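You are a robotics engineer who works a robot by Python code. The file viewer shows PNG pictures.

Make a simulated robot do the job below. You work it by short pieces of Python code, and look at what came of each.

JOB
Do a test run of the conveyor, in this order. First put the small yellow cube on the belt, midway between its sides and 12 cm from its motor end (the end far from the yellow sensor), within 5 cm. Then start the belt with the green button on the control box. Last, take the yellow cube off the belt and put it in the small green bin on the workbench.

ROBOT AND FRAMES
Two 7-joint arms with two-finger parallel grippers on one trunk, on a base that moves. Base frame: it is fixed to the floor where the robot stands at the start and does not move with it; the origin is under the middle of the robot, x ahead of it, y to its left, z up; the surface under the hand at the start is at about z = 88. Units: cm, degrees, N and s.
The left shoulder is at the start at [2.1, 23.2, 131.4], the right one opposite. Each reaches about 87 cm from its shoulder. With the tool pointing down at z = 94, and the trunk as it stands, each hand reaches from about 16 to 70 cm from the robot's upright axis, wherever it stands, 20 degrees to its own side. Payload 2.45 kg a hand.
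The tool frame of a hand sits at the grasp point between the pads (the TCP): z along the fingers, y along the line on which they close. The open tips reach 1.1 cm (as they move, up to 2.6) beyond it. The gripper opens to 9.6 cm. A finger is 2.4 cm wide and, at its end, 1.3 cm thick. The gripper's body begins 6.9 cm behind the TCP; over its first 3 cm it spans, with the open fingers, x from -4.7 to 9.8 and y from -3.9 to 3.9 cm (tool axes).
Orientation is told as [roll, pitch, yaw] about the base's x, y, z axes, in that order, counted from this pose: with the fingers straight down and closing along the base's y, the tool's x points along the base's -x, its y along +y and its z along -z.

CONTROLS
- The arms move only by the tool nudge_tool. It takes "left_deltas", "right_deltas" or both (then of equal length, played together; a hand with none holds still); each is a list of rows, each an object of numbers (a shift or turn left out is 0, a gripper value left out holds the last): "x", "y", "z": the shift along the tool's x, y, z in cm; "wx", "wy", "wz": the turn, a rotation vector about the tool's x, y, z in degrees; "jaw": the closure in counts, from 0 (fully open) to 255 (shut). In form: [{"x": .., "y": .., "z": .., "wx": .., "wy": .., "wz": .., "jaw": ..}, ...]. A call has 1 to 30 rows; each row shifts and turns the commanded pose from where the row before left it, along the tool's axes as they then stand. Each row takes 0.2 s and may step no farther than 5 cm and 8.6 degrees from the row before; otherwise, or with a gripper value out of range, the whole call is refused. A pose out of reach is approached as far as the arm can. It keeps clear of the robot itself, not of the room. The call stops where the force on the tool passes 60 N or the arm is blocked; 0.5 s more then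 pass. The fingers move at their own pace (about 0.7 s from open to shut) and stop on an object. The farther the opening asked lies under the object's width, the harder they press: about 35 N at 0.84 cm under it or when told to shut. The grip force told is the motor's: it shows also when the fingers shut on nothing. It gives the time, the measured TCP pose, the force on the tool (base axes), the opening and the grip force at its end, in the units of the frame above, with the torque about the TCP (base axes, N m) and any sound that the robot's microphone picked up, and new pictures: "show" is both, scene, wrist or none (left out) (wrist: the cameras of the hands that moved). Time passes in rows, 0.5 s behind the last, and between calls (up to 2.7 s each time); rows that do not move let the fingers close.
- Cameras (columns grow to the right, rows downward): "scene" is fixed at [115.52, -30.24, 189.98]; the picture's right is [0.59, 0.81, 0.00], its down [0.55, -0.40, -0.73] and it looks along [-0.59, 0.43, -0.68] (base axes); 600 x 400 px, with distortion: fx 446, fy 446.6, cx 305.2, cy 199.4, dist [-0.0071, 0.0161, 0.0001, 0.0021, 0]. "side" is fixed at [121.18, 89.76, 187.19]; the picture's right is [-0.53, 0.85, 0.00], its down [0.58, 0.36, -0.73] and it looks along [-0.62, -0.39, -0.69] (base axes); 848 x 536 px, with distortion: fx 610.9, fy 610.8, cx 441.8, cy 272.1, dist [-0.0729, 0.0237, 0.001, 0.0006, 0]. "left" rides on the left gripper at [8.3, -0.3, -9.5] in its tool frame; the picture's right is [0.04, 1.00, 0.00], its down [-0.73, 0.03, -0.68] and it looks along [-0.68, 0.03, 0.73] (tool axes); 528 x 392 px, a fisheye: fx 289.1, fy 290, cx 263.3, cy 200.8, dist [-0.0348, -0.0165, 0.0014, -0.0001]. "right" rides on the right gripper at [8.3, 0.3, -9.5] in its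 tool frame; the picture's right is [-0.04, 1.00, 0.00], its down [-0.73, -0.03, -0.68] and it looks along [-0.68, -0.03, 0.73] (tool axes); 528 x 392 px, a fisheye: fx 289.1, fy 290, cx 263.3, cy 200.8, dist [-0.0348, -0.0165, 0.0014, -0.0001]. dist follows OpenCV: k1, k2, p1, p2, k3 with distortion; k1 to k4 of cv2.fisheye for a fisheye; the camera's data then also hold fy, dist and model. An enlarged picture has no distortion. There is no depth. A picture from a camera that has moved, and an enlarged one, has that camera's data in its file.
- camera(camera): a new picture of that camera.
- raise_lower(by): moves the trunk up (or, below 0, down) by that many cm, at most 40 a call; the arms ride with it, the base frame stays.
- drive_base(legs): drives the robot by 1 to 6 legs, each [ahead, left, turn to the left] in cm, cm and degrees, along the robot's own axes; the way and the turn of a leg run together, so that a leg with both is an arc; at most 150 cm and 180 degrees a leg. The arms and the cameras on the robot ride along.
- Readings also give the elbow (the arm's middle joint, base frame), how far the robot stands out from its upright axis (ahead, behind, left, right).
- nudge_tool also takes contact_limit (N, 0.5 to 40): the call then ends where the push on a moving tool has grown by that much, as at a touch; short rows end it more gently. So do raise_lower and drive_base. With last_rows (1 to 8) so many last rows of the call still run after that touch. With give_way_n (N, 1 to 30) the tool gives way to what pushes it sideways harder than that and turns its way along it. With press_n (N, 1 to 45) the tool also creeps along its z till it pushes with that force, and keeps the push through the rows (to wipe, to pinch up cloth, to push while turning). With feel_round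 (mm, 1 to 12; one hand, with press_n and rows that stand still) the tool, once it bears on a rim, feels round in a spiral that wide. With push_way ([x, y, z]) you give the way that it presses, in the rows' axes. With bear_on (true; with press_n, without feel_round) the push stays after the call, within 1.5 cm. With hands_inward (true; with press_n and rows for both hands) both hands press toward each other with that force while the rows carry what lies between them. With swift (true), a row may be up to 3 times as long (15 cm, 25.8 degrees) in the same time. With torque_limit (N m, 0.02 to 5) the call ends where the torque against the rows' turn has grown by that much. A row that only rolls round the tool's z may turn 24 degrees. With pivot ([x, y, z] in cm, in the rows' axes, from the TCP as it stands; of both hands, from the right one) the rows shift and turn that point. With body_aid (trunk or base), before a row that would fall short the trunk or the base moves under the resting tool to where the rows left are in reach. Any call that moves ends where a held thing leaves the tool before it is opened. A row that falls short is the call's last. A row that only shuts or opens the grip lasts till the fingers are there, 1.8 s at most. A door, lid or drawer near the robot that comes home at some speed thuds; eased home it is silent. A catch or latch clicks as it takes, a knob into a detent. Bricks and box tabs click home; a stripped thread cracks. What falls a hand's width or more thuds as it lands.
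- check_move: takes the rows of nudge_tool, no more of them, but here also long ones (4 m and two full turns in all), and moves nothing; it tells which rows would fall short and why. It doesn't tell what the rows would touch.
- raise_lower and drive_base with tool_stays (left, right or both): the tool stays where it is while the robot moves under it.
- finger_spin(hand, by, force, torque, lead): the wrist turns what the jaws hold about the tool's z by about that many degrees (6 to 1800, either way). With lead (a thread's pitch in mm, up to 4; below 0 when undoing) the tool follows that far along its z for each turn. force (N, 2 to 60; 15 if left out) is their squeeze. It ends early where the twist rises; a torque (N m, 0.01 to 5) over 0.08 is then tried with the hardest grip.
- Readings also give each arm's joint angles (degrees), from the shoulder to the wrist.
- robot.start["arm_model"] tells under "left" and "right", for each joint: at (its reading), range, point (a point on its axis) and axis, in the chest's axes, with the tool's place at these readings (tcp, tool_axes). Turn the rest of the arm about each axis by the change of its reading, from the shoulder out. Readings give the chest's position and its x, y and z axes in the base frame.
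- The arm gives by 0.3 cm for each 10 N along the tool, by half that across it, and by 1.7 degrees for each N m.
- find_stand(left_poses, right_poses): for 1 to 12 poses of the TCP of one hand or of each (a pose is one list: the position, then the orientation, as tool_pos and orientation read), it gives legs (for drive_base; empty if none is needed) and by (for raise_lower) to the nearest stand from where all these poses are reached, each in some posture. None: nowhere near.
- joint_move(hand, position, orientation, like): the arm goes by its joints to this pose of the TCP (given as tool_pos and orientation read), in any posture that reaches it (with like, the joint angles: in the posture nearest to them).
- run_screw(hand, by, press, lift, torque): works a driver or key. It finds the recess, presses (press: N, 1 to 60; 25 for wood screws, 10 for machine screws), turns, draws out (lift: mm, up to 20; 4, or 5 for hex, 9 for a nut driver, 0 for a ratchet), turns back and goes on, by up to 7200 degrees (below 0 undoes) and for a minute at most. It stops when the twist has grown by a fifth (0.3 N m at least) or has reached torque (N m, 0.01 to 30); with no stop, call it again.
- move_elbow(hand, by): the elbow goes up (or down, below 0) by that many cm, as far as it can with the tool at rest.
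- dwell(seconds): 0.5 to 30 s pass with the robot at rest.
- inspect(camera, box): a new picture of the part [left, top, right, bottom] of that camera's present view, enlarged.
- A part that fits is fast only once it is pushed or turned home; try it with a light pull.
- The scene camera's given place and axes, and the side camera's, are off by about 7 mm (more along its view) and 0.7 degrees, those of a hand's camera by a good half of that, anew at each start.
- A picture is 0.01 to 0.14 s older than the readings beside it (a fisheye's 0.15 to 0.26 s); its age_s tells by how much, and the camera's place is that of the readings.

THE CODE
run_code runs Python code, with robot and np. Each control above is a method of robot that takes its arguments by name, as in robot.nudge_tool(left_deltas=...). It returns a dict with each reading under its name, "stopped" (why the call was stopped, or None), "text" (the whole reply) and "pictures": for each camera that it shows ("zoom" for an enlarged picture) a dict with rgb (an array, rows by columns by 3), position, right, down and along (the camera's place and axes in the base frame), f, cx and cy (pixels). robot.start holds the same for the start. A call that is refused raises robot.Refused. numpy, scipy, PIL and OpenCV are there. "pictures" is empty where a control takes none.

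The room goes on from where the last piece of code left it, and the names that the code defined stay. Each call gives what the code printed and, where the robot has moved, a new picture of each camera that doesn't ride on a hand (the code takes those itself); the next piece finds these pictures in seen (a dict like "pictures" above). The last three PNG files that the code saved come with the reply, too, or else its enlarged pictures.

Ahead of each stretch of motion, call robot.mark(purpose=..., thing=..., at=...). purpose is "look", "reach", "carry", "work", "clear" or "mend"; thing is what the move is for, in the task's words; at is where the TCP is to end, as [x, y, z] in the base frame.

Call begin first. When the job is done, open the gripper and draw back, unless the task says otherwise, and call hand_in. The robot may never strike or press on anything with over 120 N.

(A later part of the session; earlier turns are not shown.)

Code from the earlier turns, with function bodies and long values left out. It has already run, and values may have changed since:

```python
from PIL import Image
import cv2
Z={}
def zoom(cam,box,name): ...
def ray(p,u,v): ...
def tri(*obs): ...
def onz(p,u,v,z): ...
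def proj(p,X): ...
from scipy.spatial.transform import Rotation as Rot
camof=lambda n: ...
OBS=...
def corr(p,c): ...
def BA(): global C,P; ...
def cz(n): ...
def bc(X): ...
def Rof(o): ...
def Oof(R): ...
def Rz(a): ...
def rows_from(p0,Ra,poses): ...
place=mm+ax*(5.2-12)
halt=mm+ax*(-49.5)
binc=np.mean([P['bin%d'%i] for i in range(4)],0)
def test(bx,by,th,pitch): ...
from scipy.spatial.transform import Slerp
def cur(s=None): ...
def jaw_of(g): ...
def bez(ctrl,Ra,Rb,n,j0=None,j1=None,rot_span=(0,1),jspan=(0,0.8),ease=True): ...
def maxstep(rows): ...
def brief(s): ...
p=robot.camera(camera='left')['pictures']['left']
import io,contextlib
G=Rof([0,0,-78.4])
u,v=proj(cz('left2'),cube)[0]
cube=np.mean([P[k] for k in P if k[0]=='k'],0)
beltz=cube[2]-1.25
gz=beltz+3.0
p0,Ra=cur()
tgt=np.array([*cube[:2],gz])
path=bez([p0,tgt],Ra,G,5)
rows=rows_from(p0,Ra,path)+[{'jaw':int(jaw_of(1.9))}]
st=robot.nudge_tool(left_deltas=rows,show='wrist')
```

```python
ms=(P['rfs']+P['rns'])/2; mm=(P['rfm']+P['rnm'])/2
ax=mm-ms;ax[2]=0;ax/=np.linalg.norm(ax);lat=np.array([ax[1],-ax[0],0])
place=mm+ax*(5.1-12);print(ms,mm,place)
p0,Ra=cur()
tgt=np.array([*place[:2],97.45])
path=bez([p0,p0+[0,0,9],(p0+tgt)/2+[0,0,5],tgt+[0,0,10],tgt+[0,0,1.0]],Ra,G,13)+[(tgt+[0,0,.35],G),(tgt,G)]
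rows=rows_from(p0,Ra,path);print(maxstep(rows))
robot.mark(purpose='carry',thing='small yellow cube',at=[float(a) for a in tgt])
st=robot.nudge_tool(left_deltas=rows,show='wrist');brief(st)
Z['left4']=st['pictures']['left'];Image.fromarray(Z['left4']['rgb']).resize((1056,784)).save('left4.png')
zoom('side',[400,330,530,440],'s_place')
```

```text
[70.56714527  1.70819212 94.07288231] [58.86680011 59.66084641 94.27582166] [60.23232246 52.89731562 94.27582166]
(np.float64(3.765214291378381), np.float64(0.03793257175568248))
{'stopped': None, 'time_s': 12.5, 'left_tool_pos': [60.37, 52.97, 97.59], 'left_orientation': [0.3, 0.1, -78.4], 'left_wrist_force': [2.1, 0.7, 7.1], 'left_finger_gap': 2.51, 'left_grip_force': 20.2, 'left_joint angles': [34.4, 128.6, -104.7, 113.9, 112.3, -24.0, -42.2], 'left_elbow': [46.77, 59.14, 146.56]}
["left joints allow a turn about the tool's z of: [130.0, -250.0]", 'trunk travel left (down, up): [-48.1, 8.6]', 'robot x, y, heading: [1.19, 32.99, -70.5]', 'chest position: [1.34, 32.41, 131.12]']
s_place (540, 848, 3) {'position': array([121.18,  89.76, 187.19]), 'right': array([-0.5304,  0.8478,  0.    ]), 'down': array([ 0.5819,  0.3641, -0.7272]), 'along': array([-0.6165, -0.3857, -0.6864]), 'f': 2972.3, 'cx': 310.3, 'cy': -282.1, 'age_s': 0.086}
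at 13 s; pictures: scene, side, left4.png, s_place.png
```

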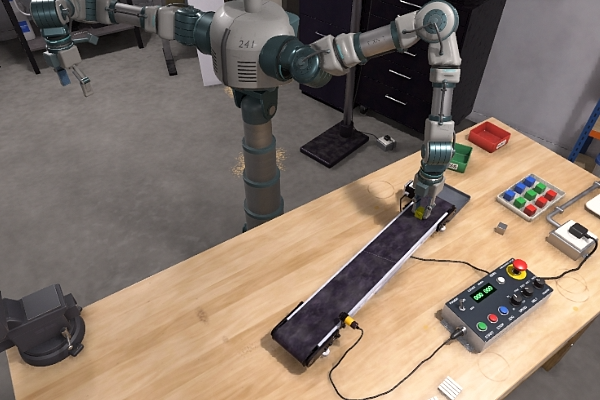

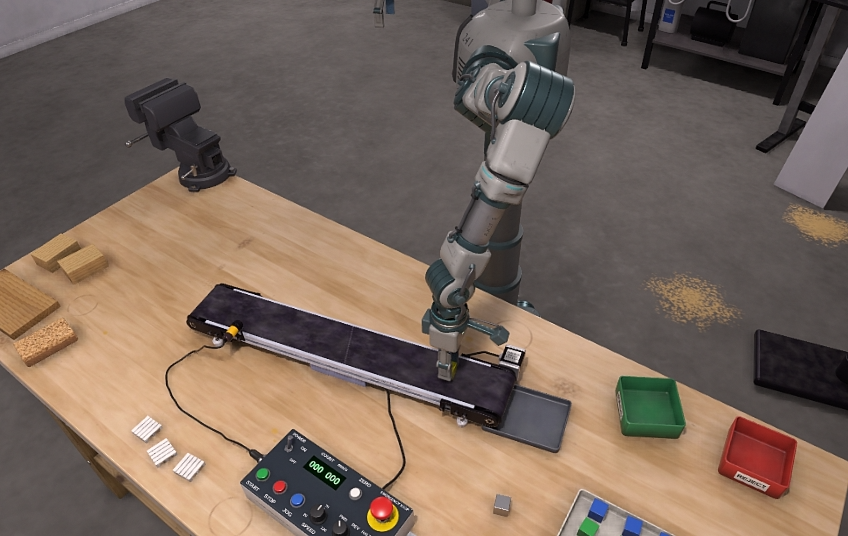

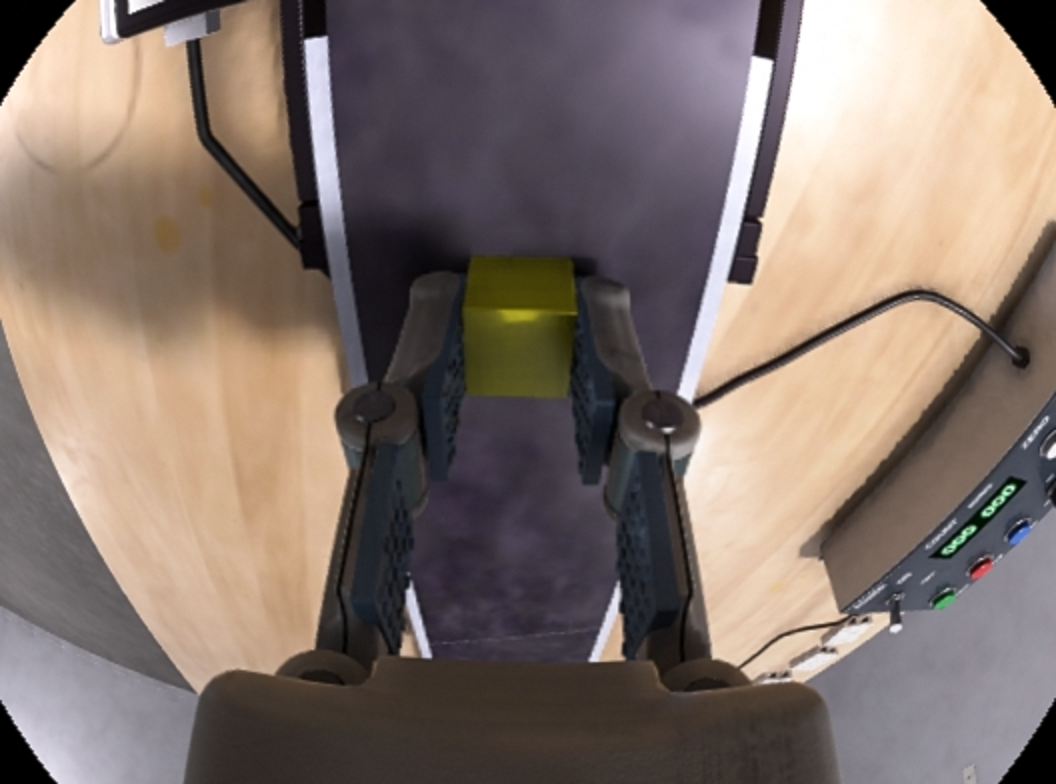

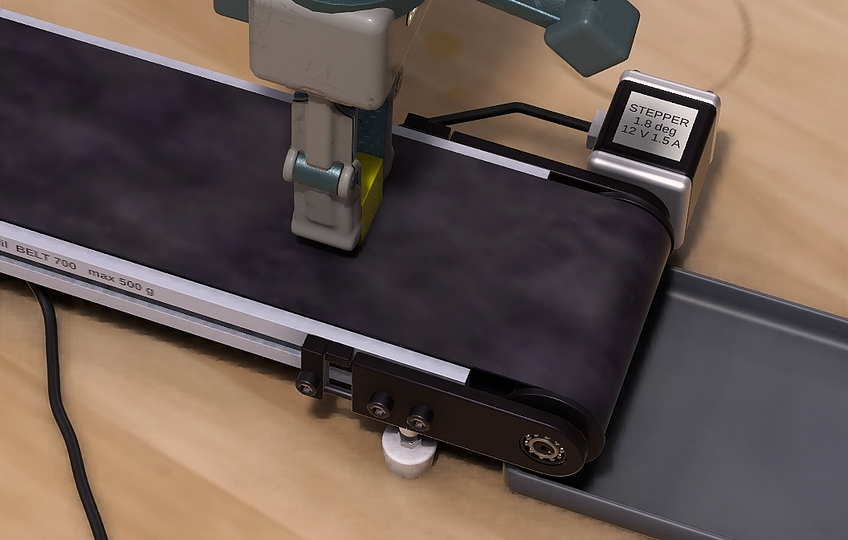

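```python
p0,Ra=cur()
B=Rof([0,-24,0]);G2=Rof([0,0,11.6])
btn=np.array([94.5,37.6,94.45])
touch=btn-B@[1.0,0,2.55];pre=touch+[0,0,3.5];print(touch)
j=jaw_of(4.6)
up=[(p0,Ra,j),(p0+[0,0,1.2],G,j),(p0+[0,0,3.6],G,j)]
p1=up[-1][0]
go=bez([p1,p1+[1,-0.5,7],pre+[-6,2,8],pre],G,B,16,j,255,rot_span=(0.02,.97),jspan=(0.15,.7))
rows=rows_from(p0,Ra,up+go);print(maxstep(rows))
N=Rof([0,0,28]);halt=mm+ax*(-49.5)
rest=[(touch-[0,0,1.0],B),(touch+[0,0,7],B),([*halt[:2],106],G2),([*halt[:2],97.3],G2),([*halt[:2],106],G2),([58,50,106],Rof([0,0,20])),([*binc[:2],103],N),([*binc[:2],91.4],N),([*binc[:2],108],N)]
t=robot.check_move(left_deltas=rows_from(p0,Ra,up+go+rest))['text'];print(t)
for q in go: print(q[0].round(1),Oof(q[1]).round())
if 'every row' in t and maxstep(rows)[1]<8.55:
    robot.mark(purpose='clear',thing='small yellow cube',at=[float(a) for a in p1])
    st=robot.nudge_tool(left_deltas=rows[:3]);brief(st)
    robot.mark(purpose='reach',thing='green button',at=[float(a) for a in touch])
    p0,Ra=cur()
    st=robot.nudge_tool(left_deltas=rows_from(p0,Ra,go),show='wrist');brief(st)
    Z['left5']=st['pictures']['left'];Image.fromarray(Z['left5']['rgb']).resize((1056,784)).save('left5.png')
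    u,v=proj(cz('left5'),btn)[0]
    zoom('left',[int(u-110),max(0,int(v-110)),int(u+110),int(v+110)],'l5_btn')
    zoom('side',[215,400,335,500],'s5_btn')
```

```text
[94.37636702 37.6        97.18627756]
(np.float64(3.047473722610254), np.float64(6.455352467526463))
every row is in reach
[ 60.6  52.9 101.9] [  0.   0. -78.]
[ 61.5  52.4 103.2] [  1.  -1. -75.]
[ 63.5  51.5 104.5] [  2.  -2. -70.]
[ 66.1  50.2 105.4] [  3.  -4. -64.]
[ 68.8  49.  106. ] [  3.  -6. -58.]
[ 71.6  47.7 106.4] [  4.  -8. -52.]
[ 74.3  46.4 106.5] [  4. -10. -46.]
[ 77.1  45.1 106.5] [  4. -12. -40.]
[ 79.9  43.8 106.4] [  4. -14. -34.]
[ 82.6  42.6 106. ] [  4. -16. -27.]
[ 85.3  41.4 105.5] [  3. -18. -21.]
[ 88.   40.2 104.7] [  3. -20. -15.]
[ 90.7  39.1 103.6] [  2. -22.  -8.]
[ 92.7  38.2 102.3] [  1. -23.  -3.]
[ 93.9  37.8 101.3] [  0. -24.   0.]
[ 94.4  37.6 100.7] [  0. -24.   0.]
{'stopped': None, 'time_s': 15.3, 'left_tool_pos': [60.23, 52.91, 100.92], 'left_orientation': [0.1, 0.0, -78.4], 'left_wrist_force': [-0.4, 0.0, 0.5], 'left_finger_gap': 4.61, 'left_grip_force': 0.0, 'left_joint angles': [35.4, 134.1, -101.5, 116.0, 114.7, -29.6, -44.9], 'left_elbow': [44.51, 59.64, 148.57]}
["left joints allow a turn about the tool's z of: [130.0, -250.0]", 'trunk travel left (down, up): [-48.0, 8.7]', 'robot x, y, heading: [1.19, 32.98, -70.5]', 'chest position: [1.5, 32.52, 131.27]']
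{'stopped': None, 'time_s': 19.1, 'left_tool_pos': [94.49, 37.38, 100.5], 'left_orientation': [-0.4, -23.6, 0.1], 'left_wrist_force': [-0.5, -1.0, -0.1], 'left_finger_gap': 0.01, 'left_grip_force': 28.4, 'left_joint angles': [2.5, 88.3, -27.1, 46.1, 94.3, -49.8, 30.4], 'left_elbow': [56.97, 47.46, 129.12]}
["left joints allow a turn about the tool's z of: [200.0, -140.0]", 'trunk travel left (down, up): [-48.0, 8.7]', 'robot x, y, heading: [1.19, 32.98, -70.5]', 'chest position: [1.53, 32.38, 131.33]']
l5_btn (528, 528, 3) {'position': array([ 83.04,  37.02, 105.93]), 'right': array([-0.0372,  0.9991, -0.0212]), 'down': array([0.3995, 0.0343, 0.9161]), 'along': array([ 0.916 ,  0.0256, -0.4003]), 'f': 516.0, 'cx': 236.3, 'cy': 505.3, 'age_s': 0.192}
s5_btn (540, 848, 3) {'position': array([121.18,  89.76, 187.19]), 'right': array([-0.5304,  0.8478,  0.    ]), 'down': array([ 0.5819,  0.3641, -0.7272]), 'along': array([-0.6165, -0.3857, -0.6864]), 'f': 3181.7, 'cx': 1305.7, 'cy': -669.3, 'age_s': 0.083}
at 19 s; pictures: scene, side, left5.png, l5_btn.png, s5_btn.png
```

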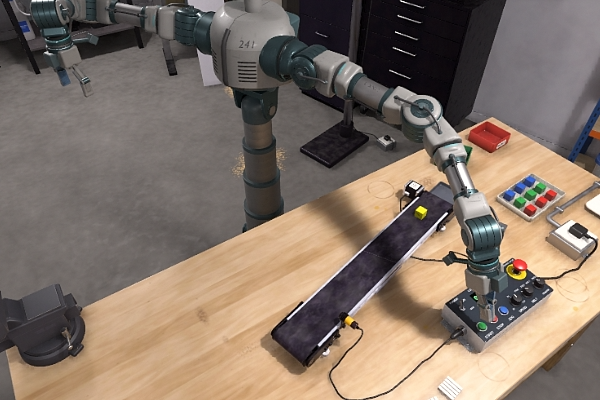

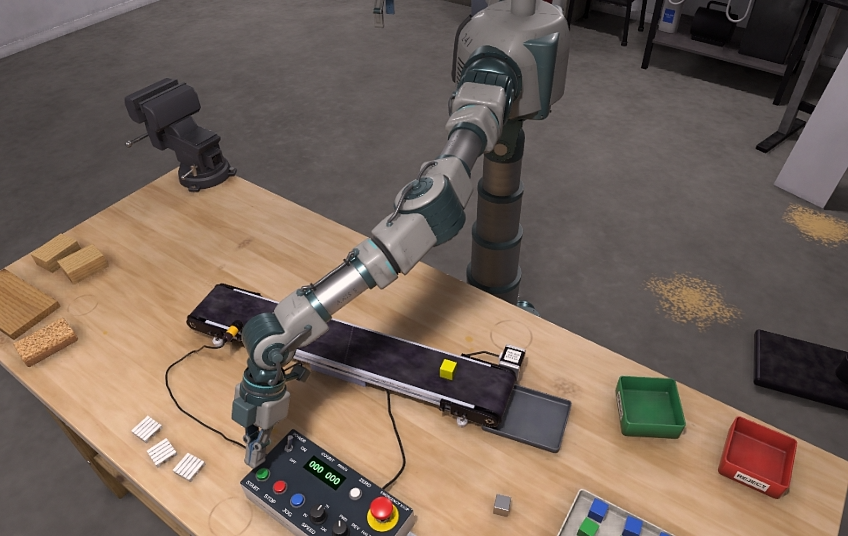

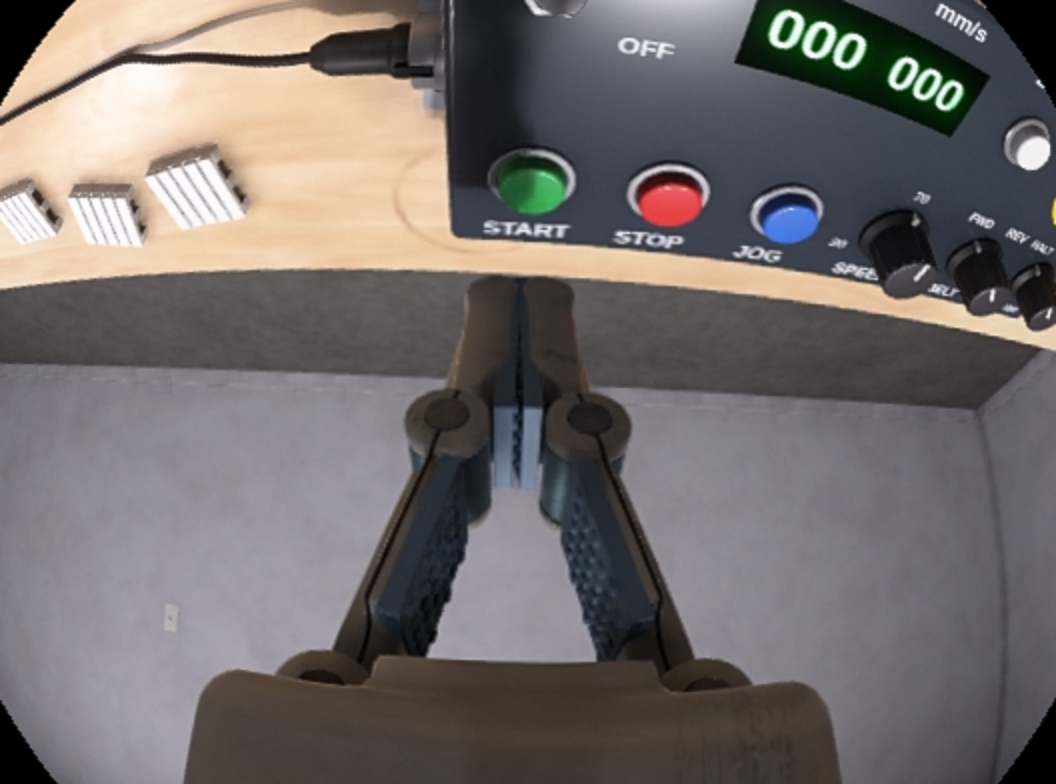

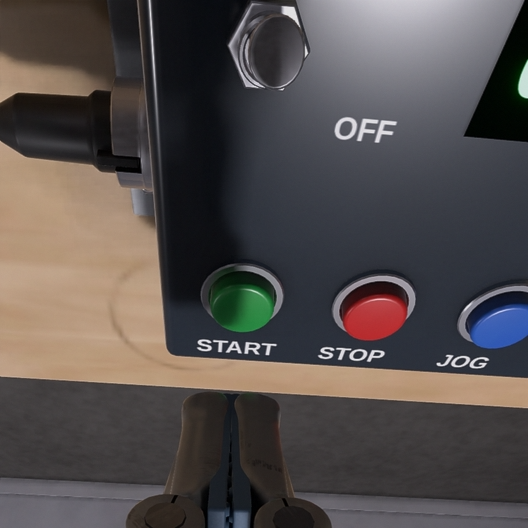

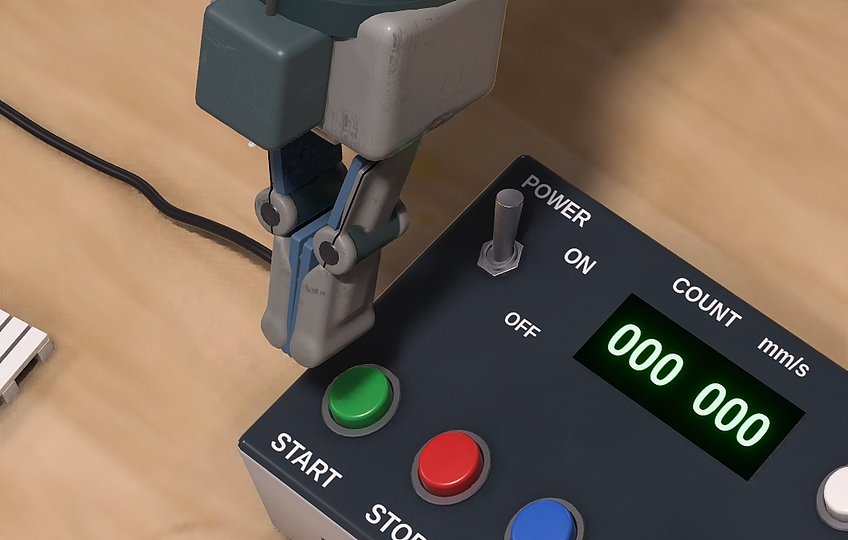

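```python
OBS['green'].append(('l5_btn',242.5,307));OBS['red'].append(('l5_btn',375,317));OBS['toggle'].append(('l5_btn',276,52));OBS['disp3'].append(('l5_btn',464,136))
with contextlib.redirect_stdout(io.StringIO()): BA()
print(P['green'],P['red'],P['disp3'],P['toggle'],C['left'].round(2))
p0,Ra=cur()
for n in ('l5_btn','s5_btn'):
    print(n,[proj(cz(n),p0+Ra@v)[0].round() for v in ([1.2,0,2.6],[-1.2,0,2.6],[1.2,1.3,2.6],[-1.2,1.3,2.6])])
zoom('side',[400,330,530,440],'s_placed')
zoom('scene',[385,175,465,240],'c_placed')
zoom('left',[420,85,527,175],'l5_knobs')
def yc(p):
    h=cv2.cvtColor(p['rgb'],cv2.COLOR_RGB2HSV);m=((h[...,0]>=25)&(h[...,0]<=35)&(h[...,1]>170)&(h[...,2]>60)).astype(np.uint8)
    n,l,s,c=cv2.connectedComponentsWithStats(m)
    if n<2: return None
    return c[1+np.argmax(s[1:,4])]
X=tri((cz('s_placed'),*yc(Z['s_placed'])),(cz('c_placed'),*yc(Z['c_placed'])));print(X,bc(X[0]))
```

```text
[94.79109365 37.32738795 94.46087821] [94.97808204 41.32589463 94.48096875] [90.08800679 41.96938109 93.97971722] [87.66687973 37.5856469  96.25857587] [-0.04 -0.    0.09 -0.23 -0.22  0.4 ]
l5_btn [array([242., 389.]), array([239., 460.]), array([291., 390.]), array([283., 461.])]
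s5_btn [array([348., 333.]), array([290., 373.]), array([379., 354.]), array([321., 395.])]
s_placed (540, 848, 3) {'position': array([121.18,  89.76, 187.19]), 'right': array([-0.5304,  0.8478,  0.    ]), 'down': array([ 0.5819,  0.3641, -0.7272]), 'along': array([-0.6165, -0.3857, -0.6864]), 'f': 2972.3, 'cx': 310.3, 'cy': -282.1, 'age_s': 0.083}
c_placed (396, 600, 3) {'position': array([115.52, -30.24, 189.98]), 'right': array([0.5864, 0.8101, 0.    ]), 'down': array([ 0.5528, -0.4001, -0.7309]), 'along': array([-0.5921,  0.4286, -0.6824]), 'f': 2719.9, 'cx': -429.7, 'cy': 148.5, 'age_s': 0.079}
l5_knobs (528, 528, 3) {'position': array([ 83.04,  37.02, 105.93]), 'right': array([-0.0372,  0.9991, -0.0212]), 'down': array([0.3995, 0.0343, 0.9161]), 'along': array([ 0.916 ,  0.0256, -0.4003]), 'f': 523.7, 'cx': -321.4, 'cy': 476.0, 'age_s': 0.192}
(array([60.35, 52.63, 95.76]), [0.04, 0.04]) [-7.190e+00  6.000e-02  9.576e+01]
at 19 s; pictures: s_placed.png, c_placed.png, l5_knobs.png
```

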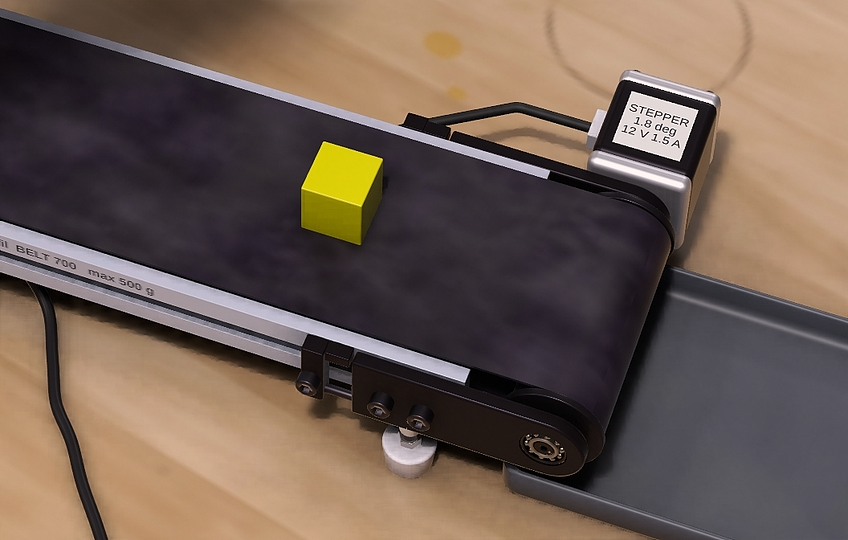

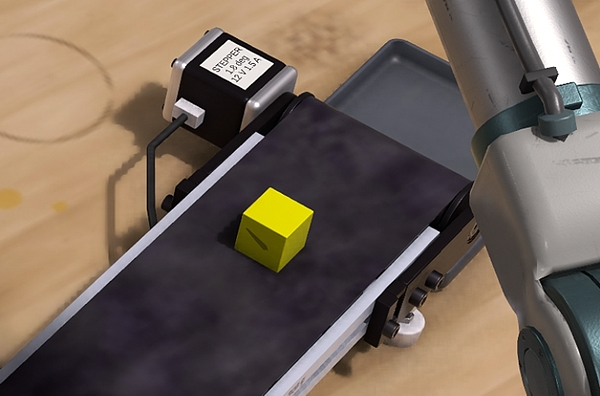

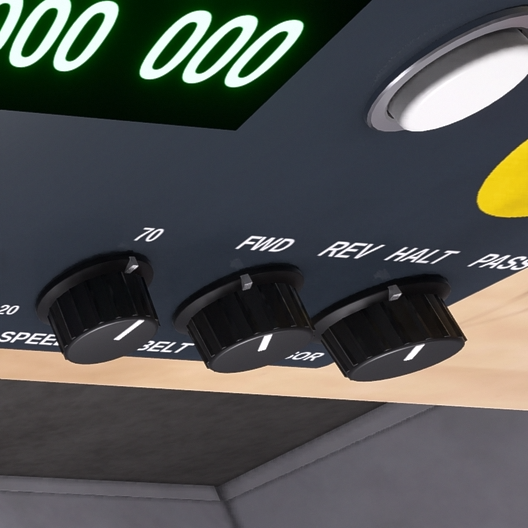

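```python
def cube_side():
    r=robot.inspect(camera='side',box=[170,265,540,430]);p=corr(r['pictures']['zoom'],C['side']);c=yc(p)
    return (None if c is None else bc(onz(p,*c,95.7))),r.get('time_s')
print(cube_side())
p0,Ra=cur()
xy=[94.72,37.62]
zs=[99.2,97.9]+list(np.arange(97.7,95.85,-0.2))
path=[([94.62,37.52,zs[0]],Ra)]+[([*xy,z],Ra) for z in zs[1:]]+[([*xy,zs[-1]+1.2],Ra),([*xy,zs[-1]+3.2],Ra)]
robot.mark(purpose='work',thing='green button',at=[*xy,96.8])
st=robot.nudge_tool(left_deltas=rows_from(p0,Ra,path),contact_limit=10,last_rows=2);brief(st)
c,t=cube_side();print(c,t)
if c is not None and c[0]<-8.2:
    p0,Ra=cur()
    hov=np.array([*halt[:2],104])
    go=bez([p0,p0+[-2,-2,7],hov+[4,4,5],hov],Ra,G2,15,255,jaw_of(5.5),rot_span=(.05,.95),jspan=(.2,.8))
    robot.mark(purpose='reach',thing='small yellow cube',at=[float(halt[0]),float(halt[1]),97.4])
    st=robot.nudge_tool(left_deltas=rows_from(p0,Ra,go));brief(st)
    c2,t2=cube_side();print(c2,t2)
    if c2 is not None and c2[0]>-48:
        st=robot.dwell(seconds=float(np.clip((c2[0]+49.8)/7.0,0.5,4)));print(cube_side())
p=robot.camera(camera='left')['pictures']['left'];Z['left6']=p;Image.fromarray(p['rgb']).resize((1056,784)).save('left6.png')
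zoom('side',[220,400,440,536],'s_box6')
print(cube_side())
```

```text
(array([-7.23e+00,  7.00e-02,  9.57e+01]), None)
{'stopped': None, 'time_s': 24.2, 'left_tool_pos': [94.46, 37.96, 98.5], 'left_orientation': [-0.3, -23.6, 0.1], 'left_wrist_force': [-1.3, -0.2, 0.2], 'left_finger_gap': 0.01, 'left_grip_force': 28.4, 'left_joint angles': [1.9, 85.7, -25.6, 44.2, 92.8, -48.7, 29.2], 'left_elbow': [56.96, 47.2, 127.41]}
["left joints allow a turn about the tool's z of: [200.0, -140.0]", 'a touch in row 13; it went on from row 14', 'trunk travel left (down, up): [-48.1, 8.6]', 'robot x, y, heading: [1.18, 32.98, -70.5]', 'chest position: [1.52, 32.38, 131.32]', 'heard: click']
[-26.03  -0.14  95.7 ] None
{'stopped': None, 'time_s': 28.4, 'left_tool_pos': [68.74, 11.13, 103.94], 'left_orientation': [0.4, -0.2, 11.5], 'left_wrist_force': [-0.7, -0.8, 0.0], 'left_finger_gap': 5.41, 'left_grip_force': 0.0, 'left_joint angles': [-45.6, 113.7, 15.6, 85.1, 111.5, -60.6, 84.0], 'left_elbow': [57.06, 37.02, 139.17]}
["left joints allow a turn about the tool's z of: [260.0, -110.0]", 'trunk travel left (down, up): [-48.1, 8.6]', 'robot x, y, heading: [1.19, 32.98, -70.5]', 'chest position: [1.53, 32.33, 131.37]']
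[-4.97e+01 -2.00e-02  9.57e+01] None
s_box6 (540, 848, 3) {'position': array([121.18,  89.76, 187.19]), 'right': array([-0.5304,  0.8478,  0.    ]), 'down': array([ 0.5819,  0.3641, -0.7272]), 'along': array([-0.6165, -0.3857, -0.6864]), 'f': 2304.3, 'cx': 854.9, 'cy': -480.2, 'age_s': 0.071}
(array([-4.97e+01, -2.00e-02,  9.57e+01]), None)
at 28 s; pictures: scene, side, left6.png, s_box6.png
```

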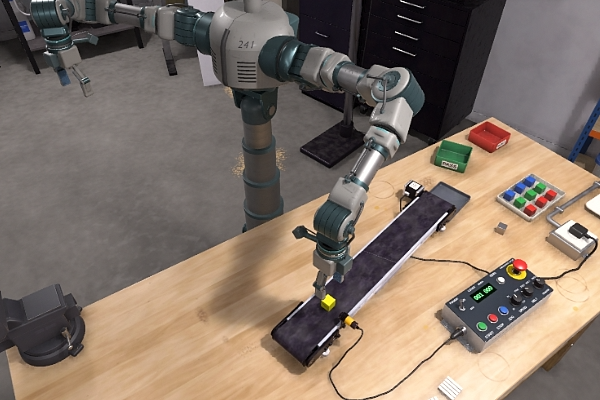

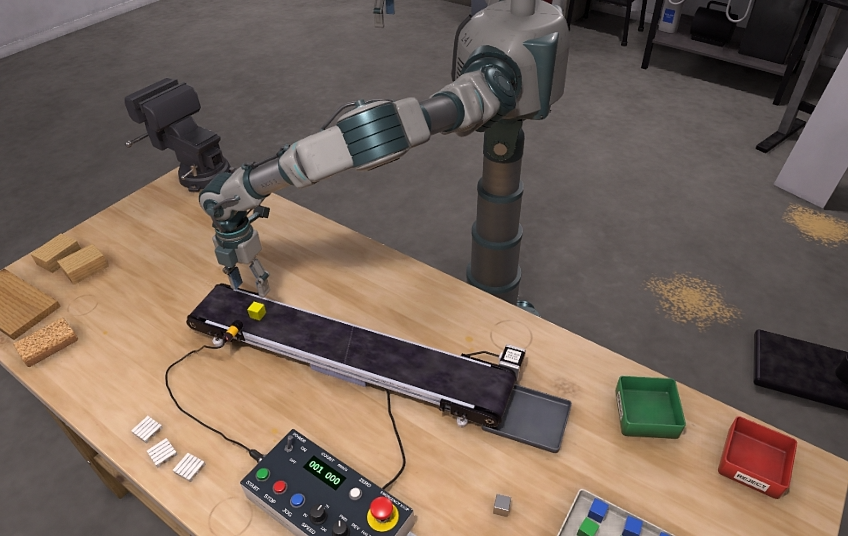

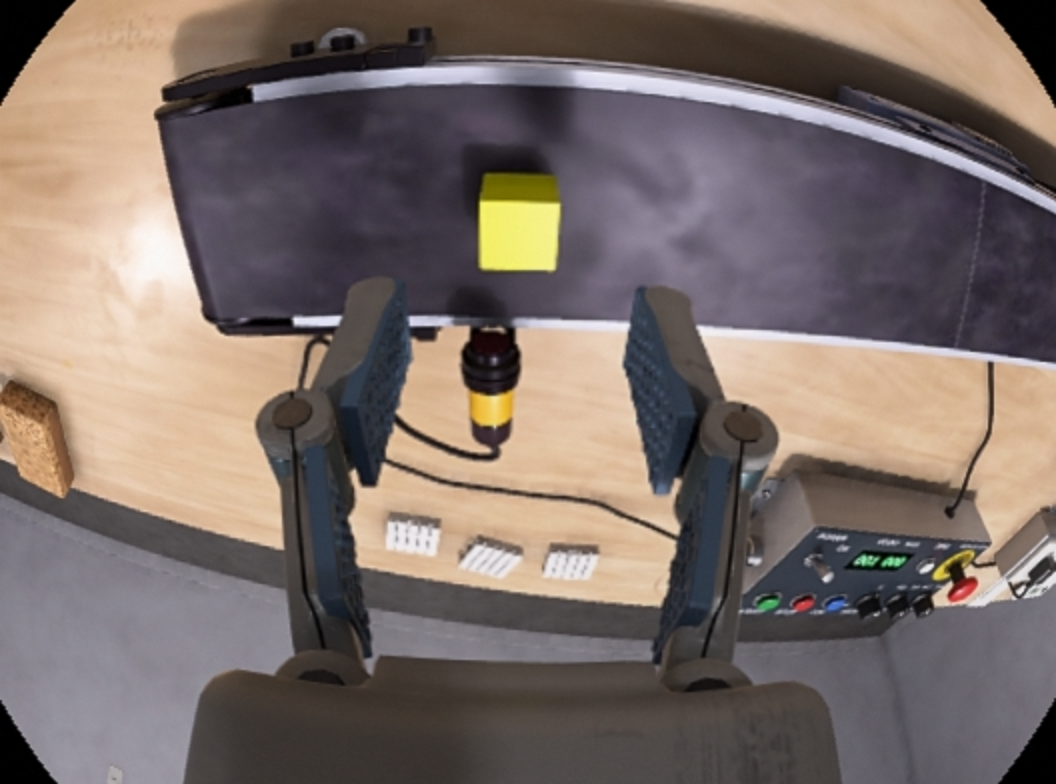

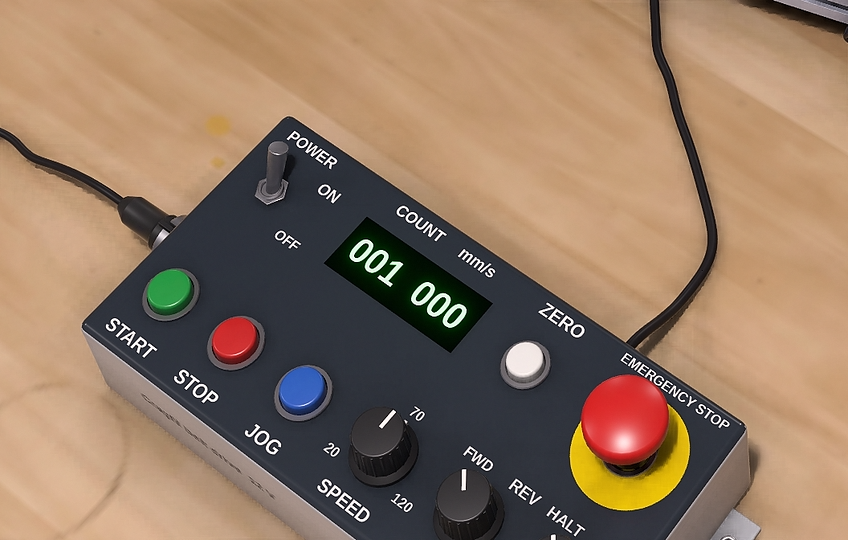

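```python
pts=np.array([onz(cz('left6'),u/2-.25,v/2-.25,96.9) for u,v in [(479,200),(559,202),(556,270),(480,268)]]);print(pts,pts.mean(0),mm+ax*-49.7)
binc=np.mean([P['bin%d'%i] for i in range(4)],0);print(binc,[P['bin%d'%i].round(2) for i in range(4)])
print('bin foot',tri((cz('s_bin'),250,428),(cz('c_bin'),264,328)),'floor',tri((cz('s_bin'),483,206),(cz('c_bin'),141,195)))
cube2=pts.mean(0)
p0,Ra=cur()
g=np.array([*cube2[:2],97.4])
for ny in (28,-62):
  for mid in ([0,0,4],[8,4,4]):
    N=Rof([0,0,ny]);top=np.array([*binc[:2],100.5])
    carry=bez([g,g+[0,0,12],(g+top)/2+mid,top+[2,-4,8],top],G2,N,24,rot_span=(.1,.95))
    L=[(g,G2)]+carry+[([*binc[:2],91.4],N),([*binc[:2],108],N)]
    print(ny,mid,maxstep(rows_from(g,G2,carry)),robot.check_move(left_deltas=rows_from(p0,Ra,L))['text'])
```

```text
[[68.05  9.25 96.9 ]
 [67.57 11.64 96.9 ]
 [69.96 12.18 96.9 ]
 [70.44  9.74 96.9 ]] [69.005  10.7025 96.9   ] [68.70251907 10.9438203  94.27582166]
[44.33032281 88.02197825 92.79584608] [array([42.07, 80.95, 92.76]), array([37.25, 90.23, 92.82]), array([46.55, 95.09, 92.83]), array([51.45, 85.82, 92.77])]
bin foot (array([51.49, 85.87, 88.64]), [0.06, 0.06]) floor (array([37.83, 90.03, 88.73]), [0.05, 0.05])
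28 [0, 0, 4] (np.float64(4.271408672791682), np.float64(0.9679)) every row is in reach
28 [8, 4, 4] (np.float64(4.289106005917784), np.float64(0.9679)) every row is in reach
-62 [0, 0, 4] (np.float64(4.2714281288580755), np.float64(4.3436)) every row is in reach
-62 [8, 4, 4] (np.float64(4.2891102970196515), np.float64(4.3436)) every row is in reach
at 28 s; pictures: scene, side
```

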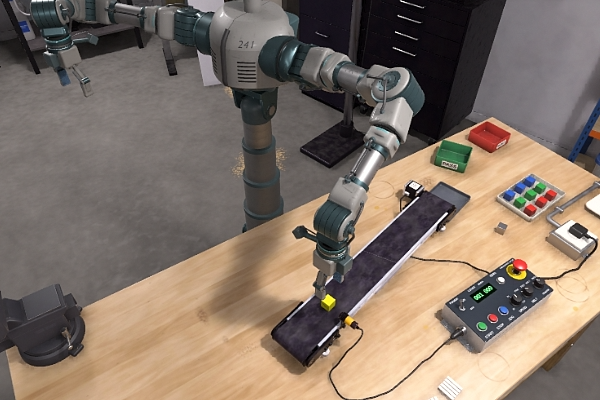

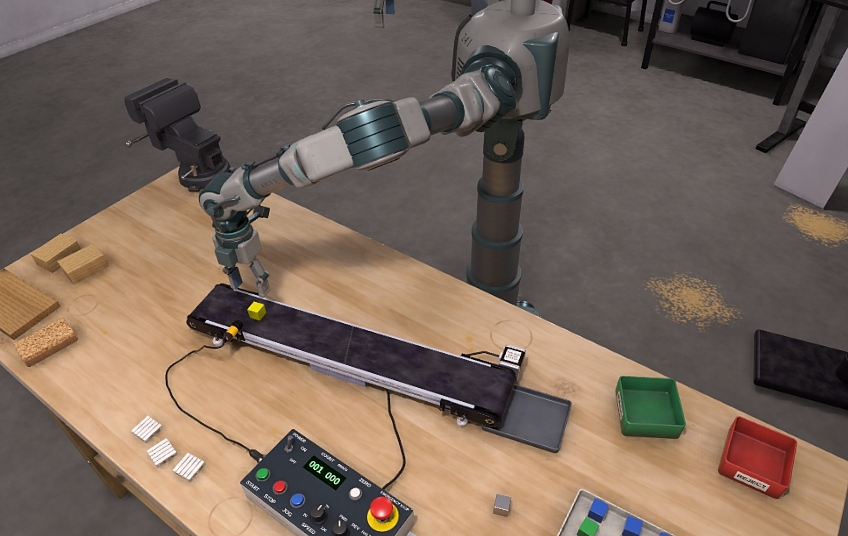

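```python
p0,Ra=cur()
g=np.array([68.88,10.87,97.4])
robot.mark(purpose='reach',thing='small yellow cube',at=[float(a) for a in g])
rows=rows_from(p0,Ra,bez([p0,g],Ra,G2,5))+[{'jaw':int(jaw_of(1.9))}]
st=robot.nudge_tool(left_deltas=rows,show='wrist');brief(st)
Image.fromarray(st['pictures']['left']['rgb']).resize((1056,784)).save('left7.png')
p0,Ra=cur();gripz=p0[2]
N=Rof([0,0,27.5]);top=np.array([*binc[:2],99.5])
carry=bez([p0,p0+[0,0,13],(p0+top)/2+[13,5,4],top+[2,-3,9],top],Ra,N,24,rot_span=(.1,.95))
print(maxstep(rows_from(p0,Ra,carry)),robot.check_move(left_deltas=rows_from(p0,Ra,carry+[([*binc[:2],91.4],N),([*binc[:2],110],N)]))['text'])
print(np.array([q[0] for q in carry]).round(1))
```

```text
{'stopped': None, 'time_s': 30.5, 'left_tool_pos': [69.01, 10.54, 97.34], 'left_orientation': [-0.1, 0.1, 11.6], 'left_wrist_force': [0.1, -0.2, 0.3], 'left_finger_gap': 2.49, 'left_grip_force': 18.7, 'left_joint angles': [-60.0, 116.4, 19.8, 80.3, 114.9, -51.5, 81.7], 'left_elbow': [57.61, 34.19, 136.96]}
["left joints allow a turn about the tool's z of: [250.0, -110.0]", 'trunk travel left (down, up): [-48.1, 8.6]', 'robot x, y, heading: [1.19, 32.98, -70.5]', 'chest position: [1.54, 32.32, 131.37]']
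(np.float64(4.354802854320733), np.float64(0.9383372421469799)) every row is in reach
[[ 69.   10.6  98.3]
 [ 69.   11.3  99.9]
 [ 68.9  13.2 101.6]
 [ 68.8  16.3 103. ]
 [ 68.4  20.4 104. ]
 [ 67.8  24.7 104.6]
 [ 67.2  29.  104.9]
 [ 66.4  33.3 105.2]
 [ 65.5  37.5 105.3]
 [ 64.5  41.8 105.4]
 [ 63.4  46.  105.4]
 [ 62.1  50.1 105.4]
 [ 60.8  54.3 105.4]
 [ 59.3  58.4 105.3]
 [ 57.8  62.5 105.2]
 [ 56.1  66.5 105. ]
 [ 54.4  70.5 104.8]
 [ 52.5  74.4 104.5]
 [ 50.4  78.2 104.1]
 [ 48.4  81.8 103.4]
 [ 46.6  84.6 102.6]
 [ 45.3  86.6 101.5]
 [ 44.6  87.6 100.3]
 [ 44.3  88.   99.5]]
at 31 s; pictures: scene, side, left7.png
```

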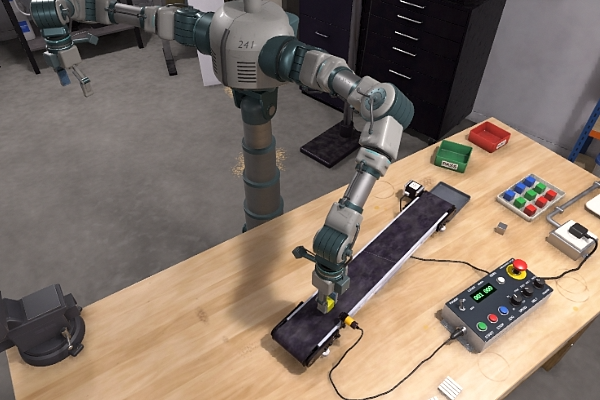

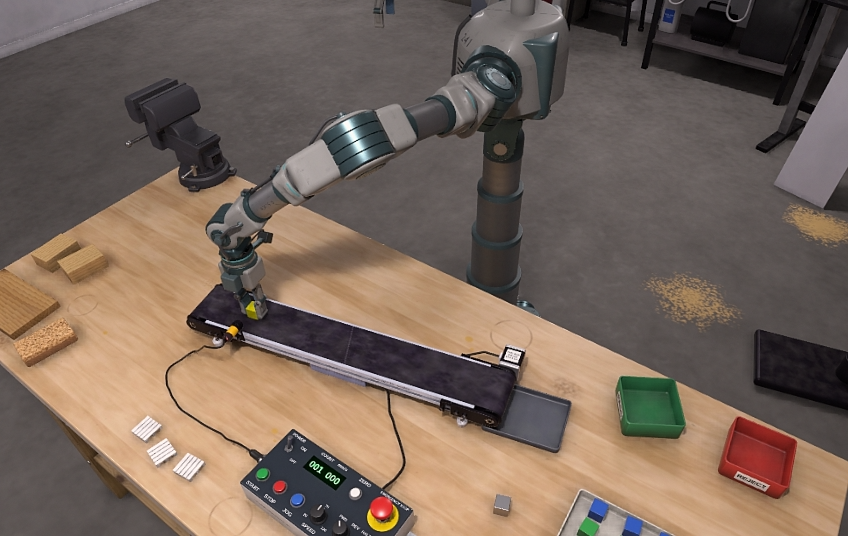

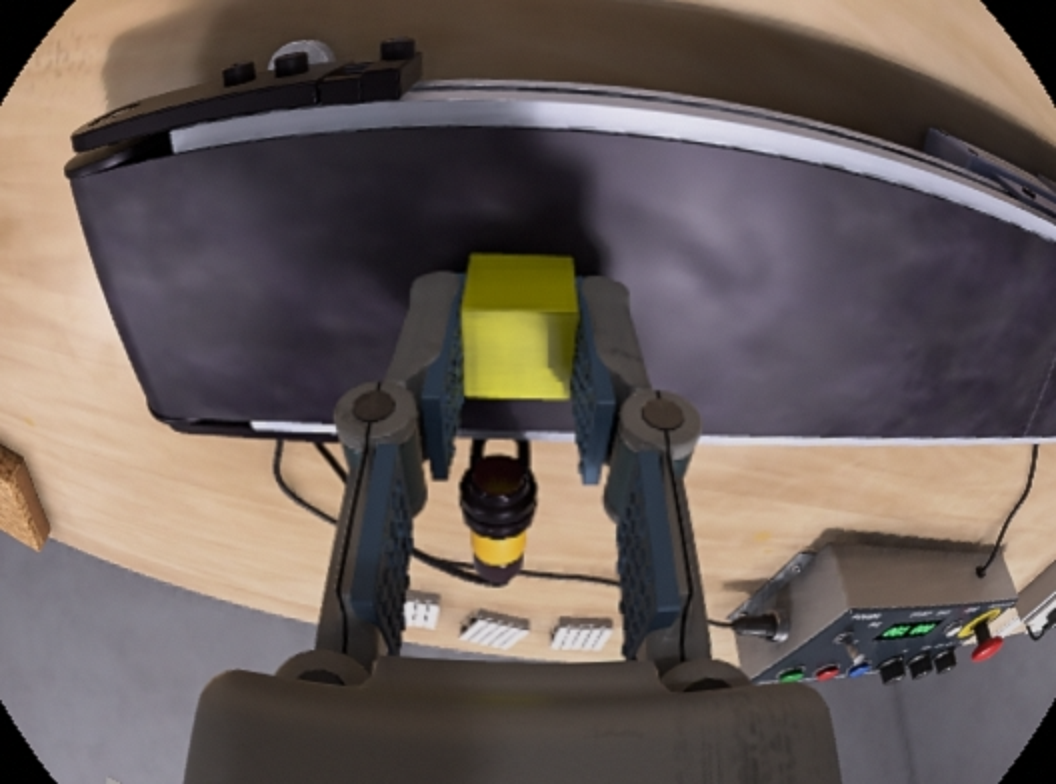

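```python
robot.mark(purpose='carry',thing='small yellow cube',at=[float(binc[0]),float(binc[1]),91.6])
st=robot.nudge_tool(left_deltas=rows_from(p0,Ra,carry),show='wrist');brief(st)
Z['left8']=st['pictures']['left'];Image.fromarray(Z['left8']['rgb']).resize((1056,784)).save('left8.png')
print([ (proj(cz('left8'),P['bin%d'%i])[0]*2).round() for i in range(4)])
zoom('side',[580,320,730,455],'s_bin8')
```

```text
{'stopped': None, 'time_s': 36.8, 'left_tool_pos': [44.23, 87.95, 99.29], 'left_orientation': [0.0, -0.2, 27.6], 'left_wrist_force': [0.6, -0.1, 0.2], 'left_finger_gap': 2.49, 'left_grip_force': 17.5, 'left_joint angles': [-63.2, 3.9, 102.8, 80.0, 61.1, -98.3, -3.4], 'left_elbow': [18.78, 69.32, 116.67]}
["left joints allow a turn about the tool's z of: [170.0, -190.0]", 'trunk travel left (down, up): [-48.1, 8.6]', 'robot x, y, heading: [1.19, 32.99, -70.5]', 'chest position: [1.31, 32.63, 131.26]']
[array([351.,  88.]), array([725., 103.]), array([668., 382.]), array([385., 375.])]
s_bin8 (540, 848, 3) {'position': array([121.18,  89.76, 187.19]), 'right': array([-0.5304,  0.8478,  0.    ]), 'down': array([ 0.5819,  0.3641, -0.7272]), 'along': array([-0.6165, -0.3857, -0.6864]), 'f': 2381.2, 'cx': -419.4, 'cy': -187.3, 'age_s': 0.102}
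at 37 s; pictures: scene, side, left8.png, s_bin8.png
```

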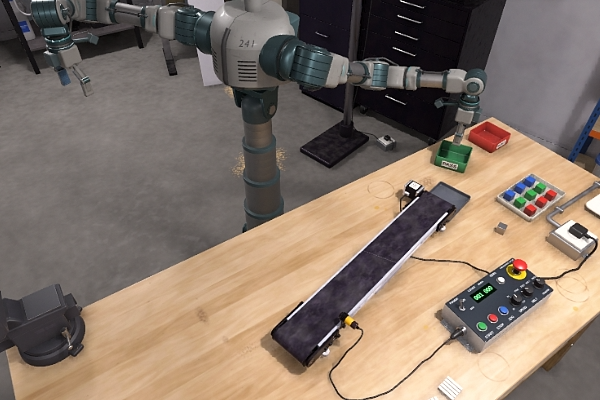

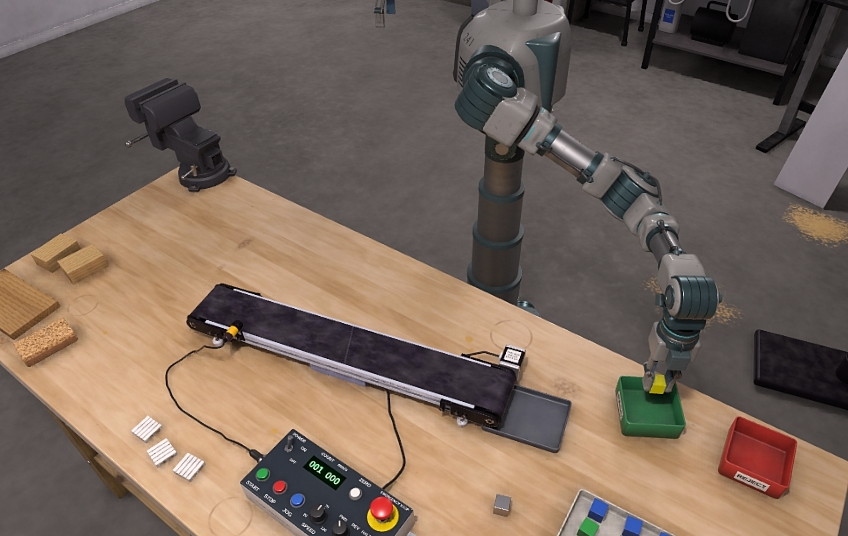

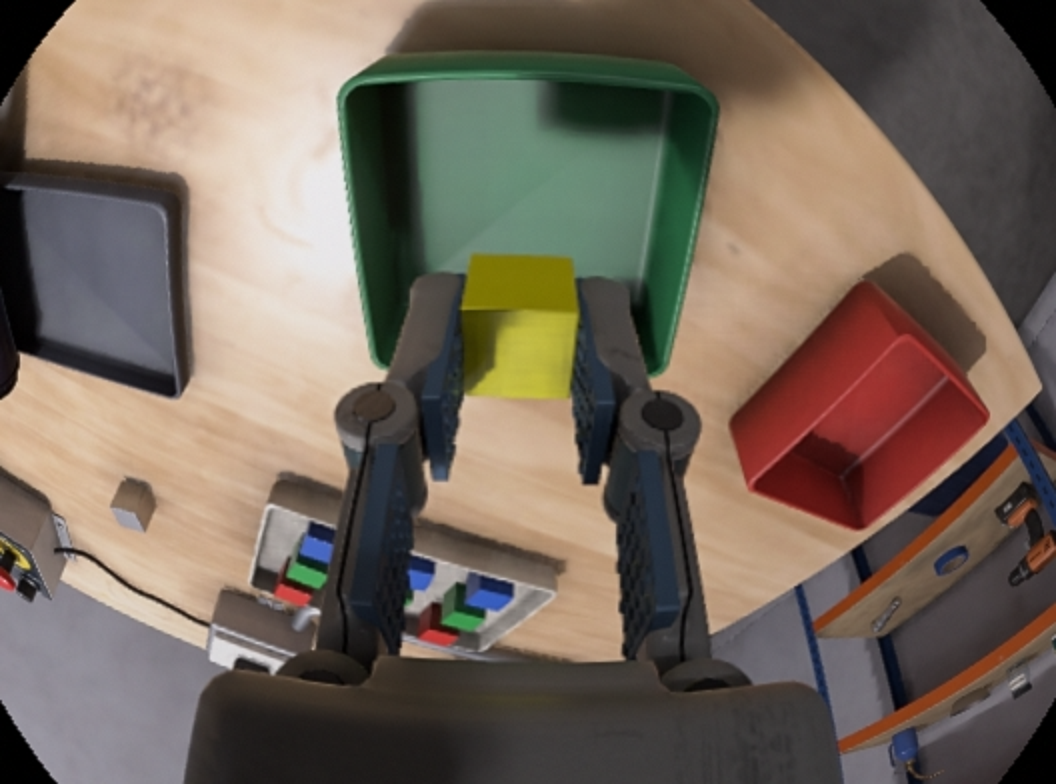

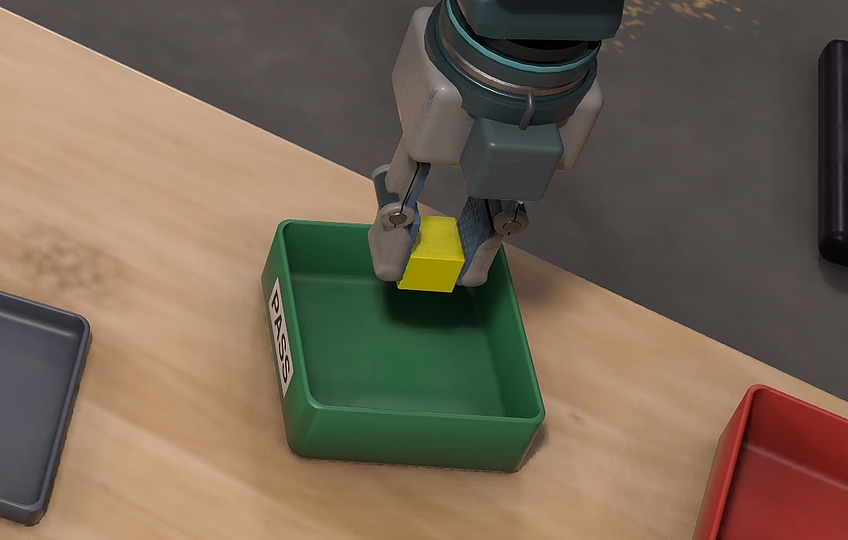

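```python
p0,Ra=cur()
xy=[44.3,87.9]
path=[([*xy,z],N) for z in [97,94.5,92.4,92.1,91.85,91.6,91.35,91.1,90.85]]
st=robot.nudge_tool(left_deltas=rows_from(p0,Ra,path),contact_limit=3,show='wrist');brief(st)
Image.fromarray(st['pictures']['left']['rgb']).resize((1056,784)).save('left9.png')
zoom('side',[580,320,730,455],'s_bin9')
```

```text
{'stopped': "stopped in row 8 (left hand): the force on the tool changed by as much as was asked; the commanded pose now lies on the row's line, as far along as the tool got", 'time_s': 41.1, 'left_tool_pos': [44.31, 88.04, 91.64], 'left_orientation': [-0.1, -0.2, 27.6], 'left_wrist_force': [0.5, -1.0, 0.1], 'left_finger_gap': 2.49, 'left_grip_force': 17.8, 'left_joint angles': [-55.8, 5.2, 101.4, 72.8, 53.6, -92.0, -8.3], 'left_elbow': [19.8, 66.96, 113.04]}
["left joints allow a turn about the tool's z of: [170.0, -210.0]", 'trunk travel left (down, up): [-48.1, 8.5]', 'robot x, y, heading: [1.19, 32.98, -70.5]', 'chest position: [1.18, 32.7, 131.43]', "stopped in row 8 (left hand): the force on the tool changed by as much as was asked; the commanded pose now lies on the row's line, as far along as the tool got"]
s_bin9 (540, 848, 3) {'position': array([121.18,  89.76, 187.19]), 'right': array([-0.5304,  0.8478,  0.    ]), 'down': array([ 0.5819,  0.3641, -0.7272]), 'along': array([-0.6165, -0.3857, -0.6864]), 'f': 2381.2, 'cx': -419.4, 'cy': -187.3, 'age_s': 0.092}
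at 41 s; pictures: scene, side, left9.png, s_bin9.png
```

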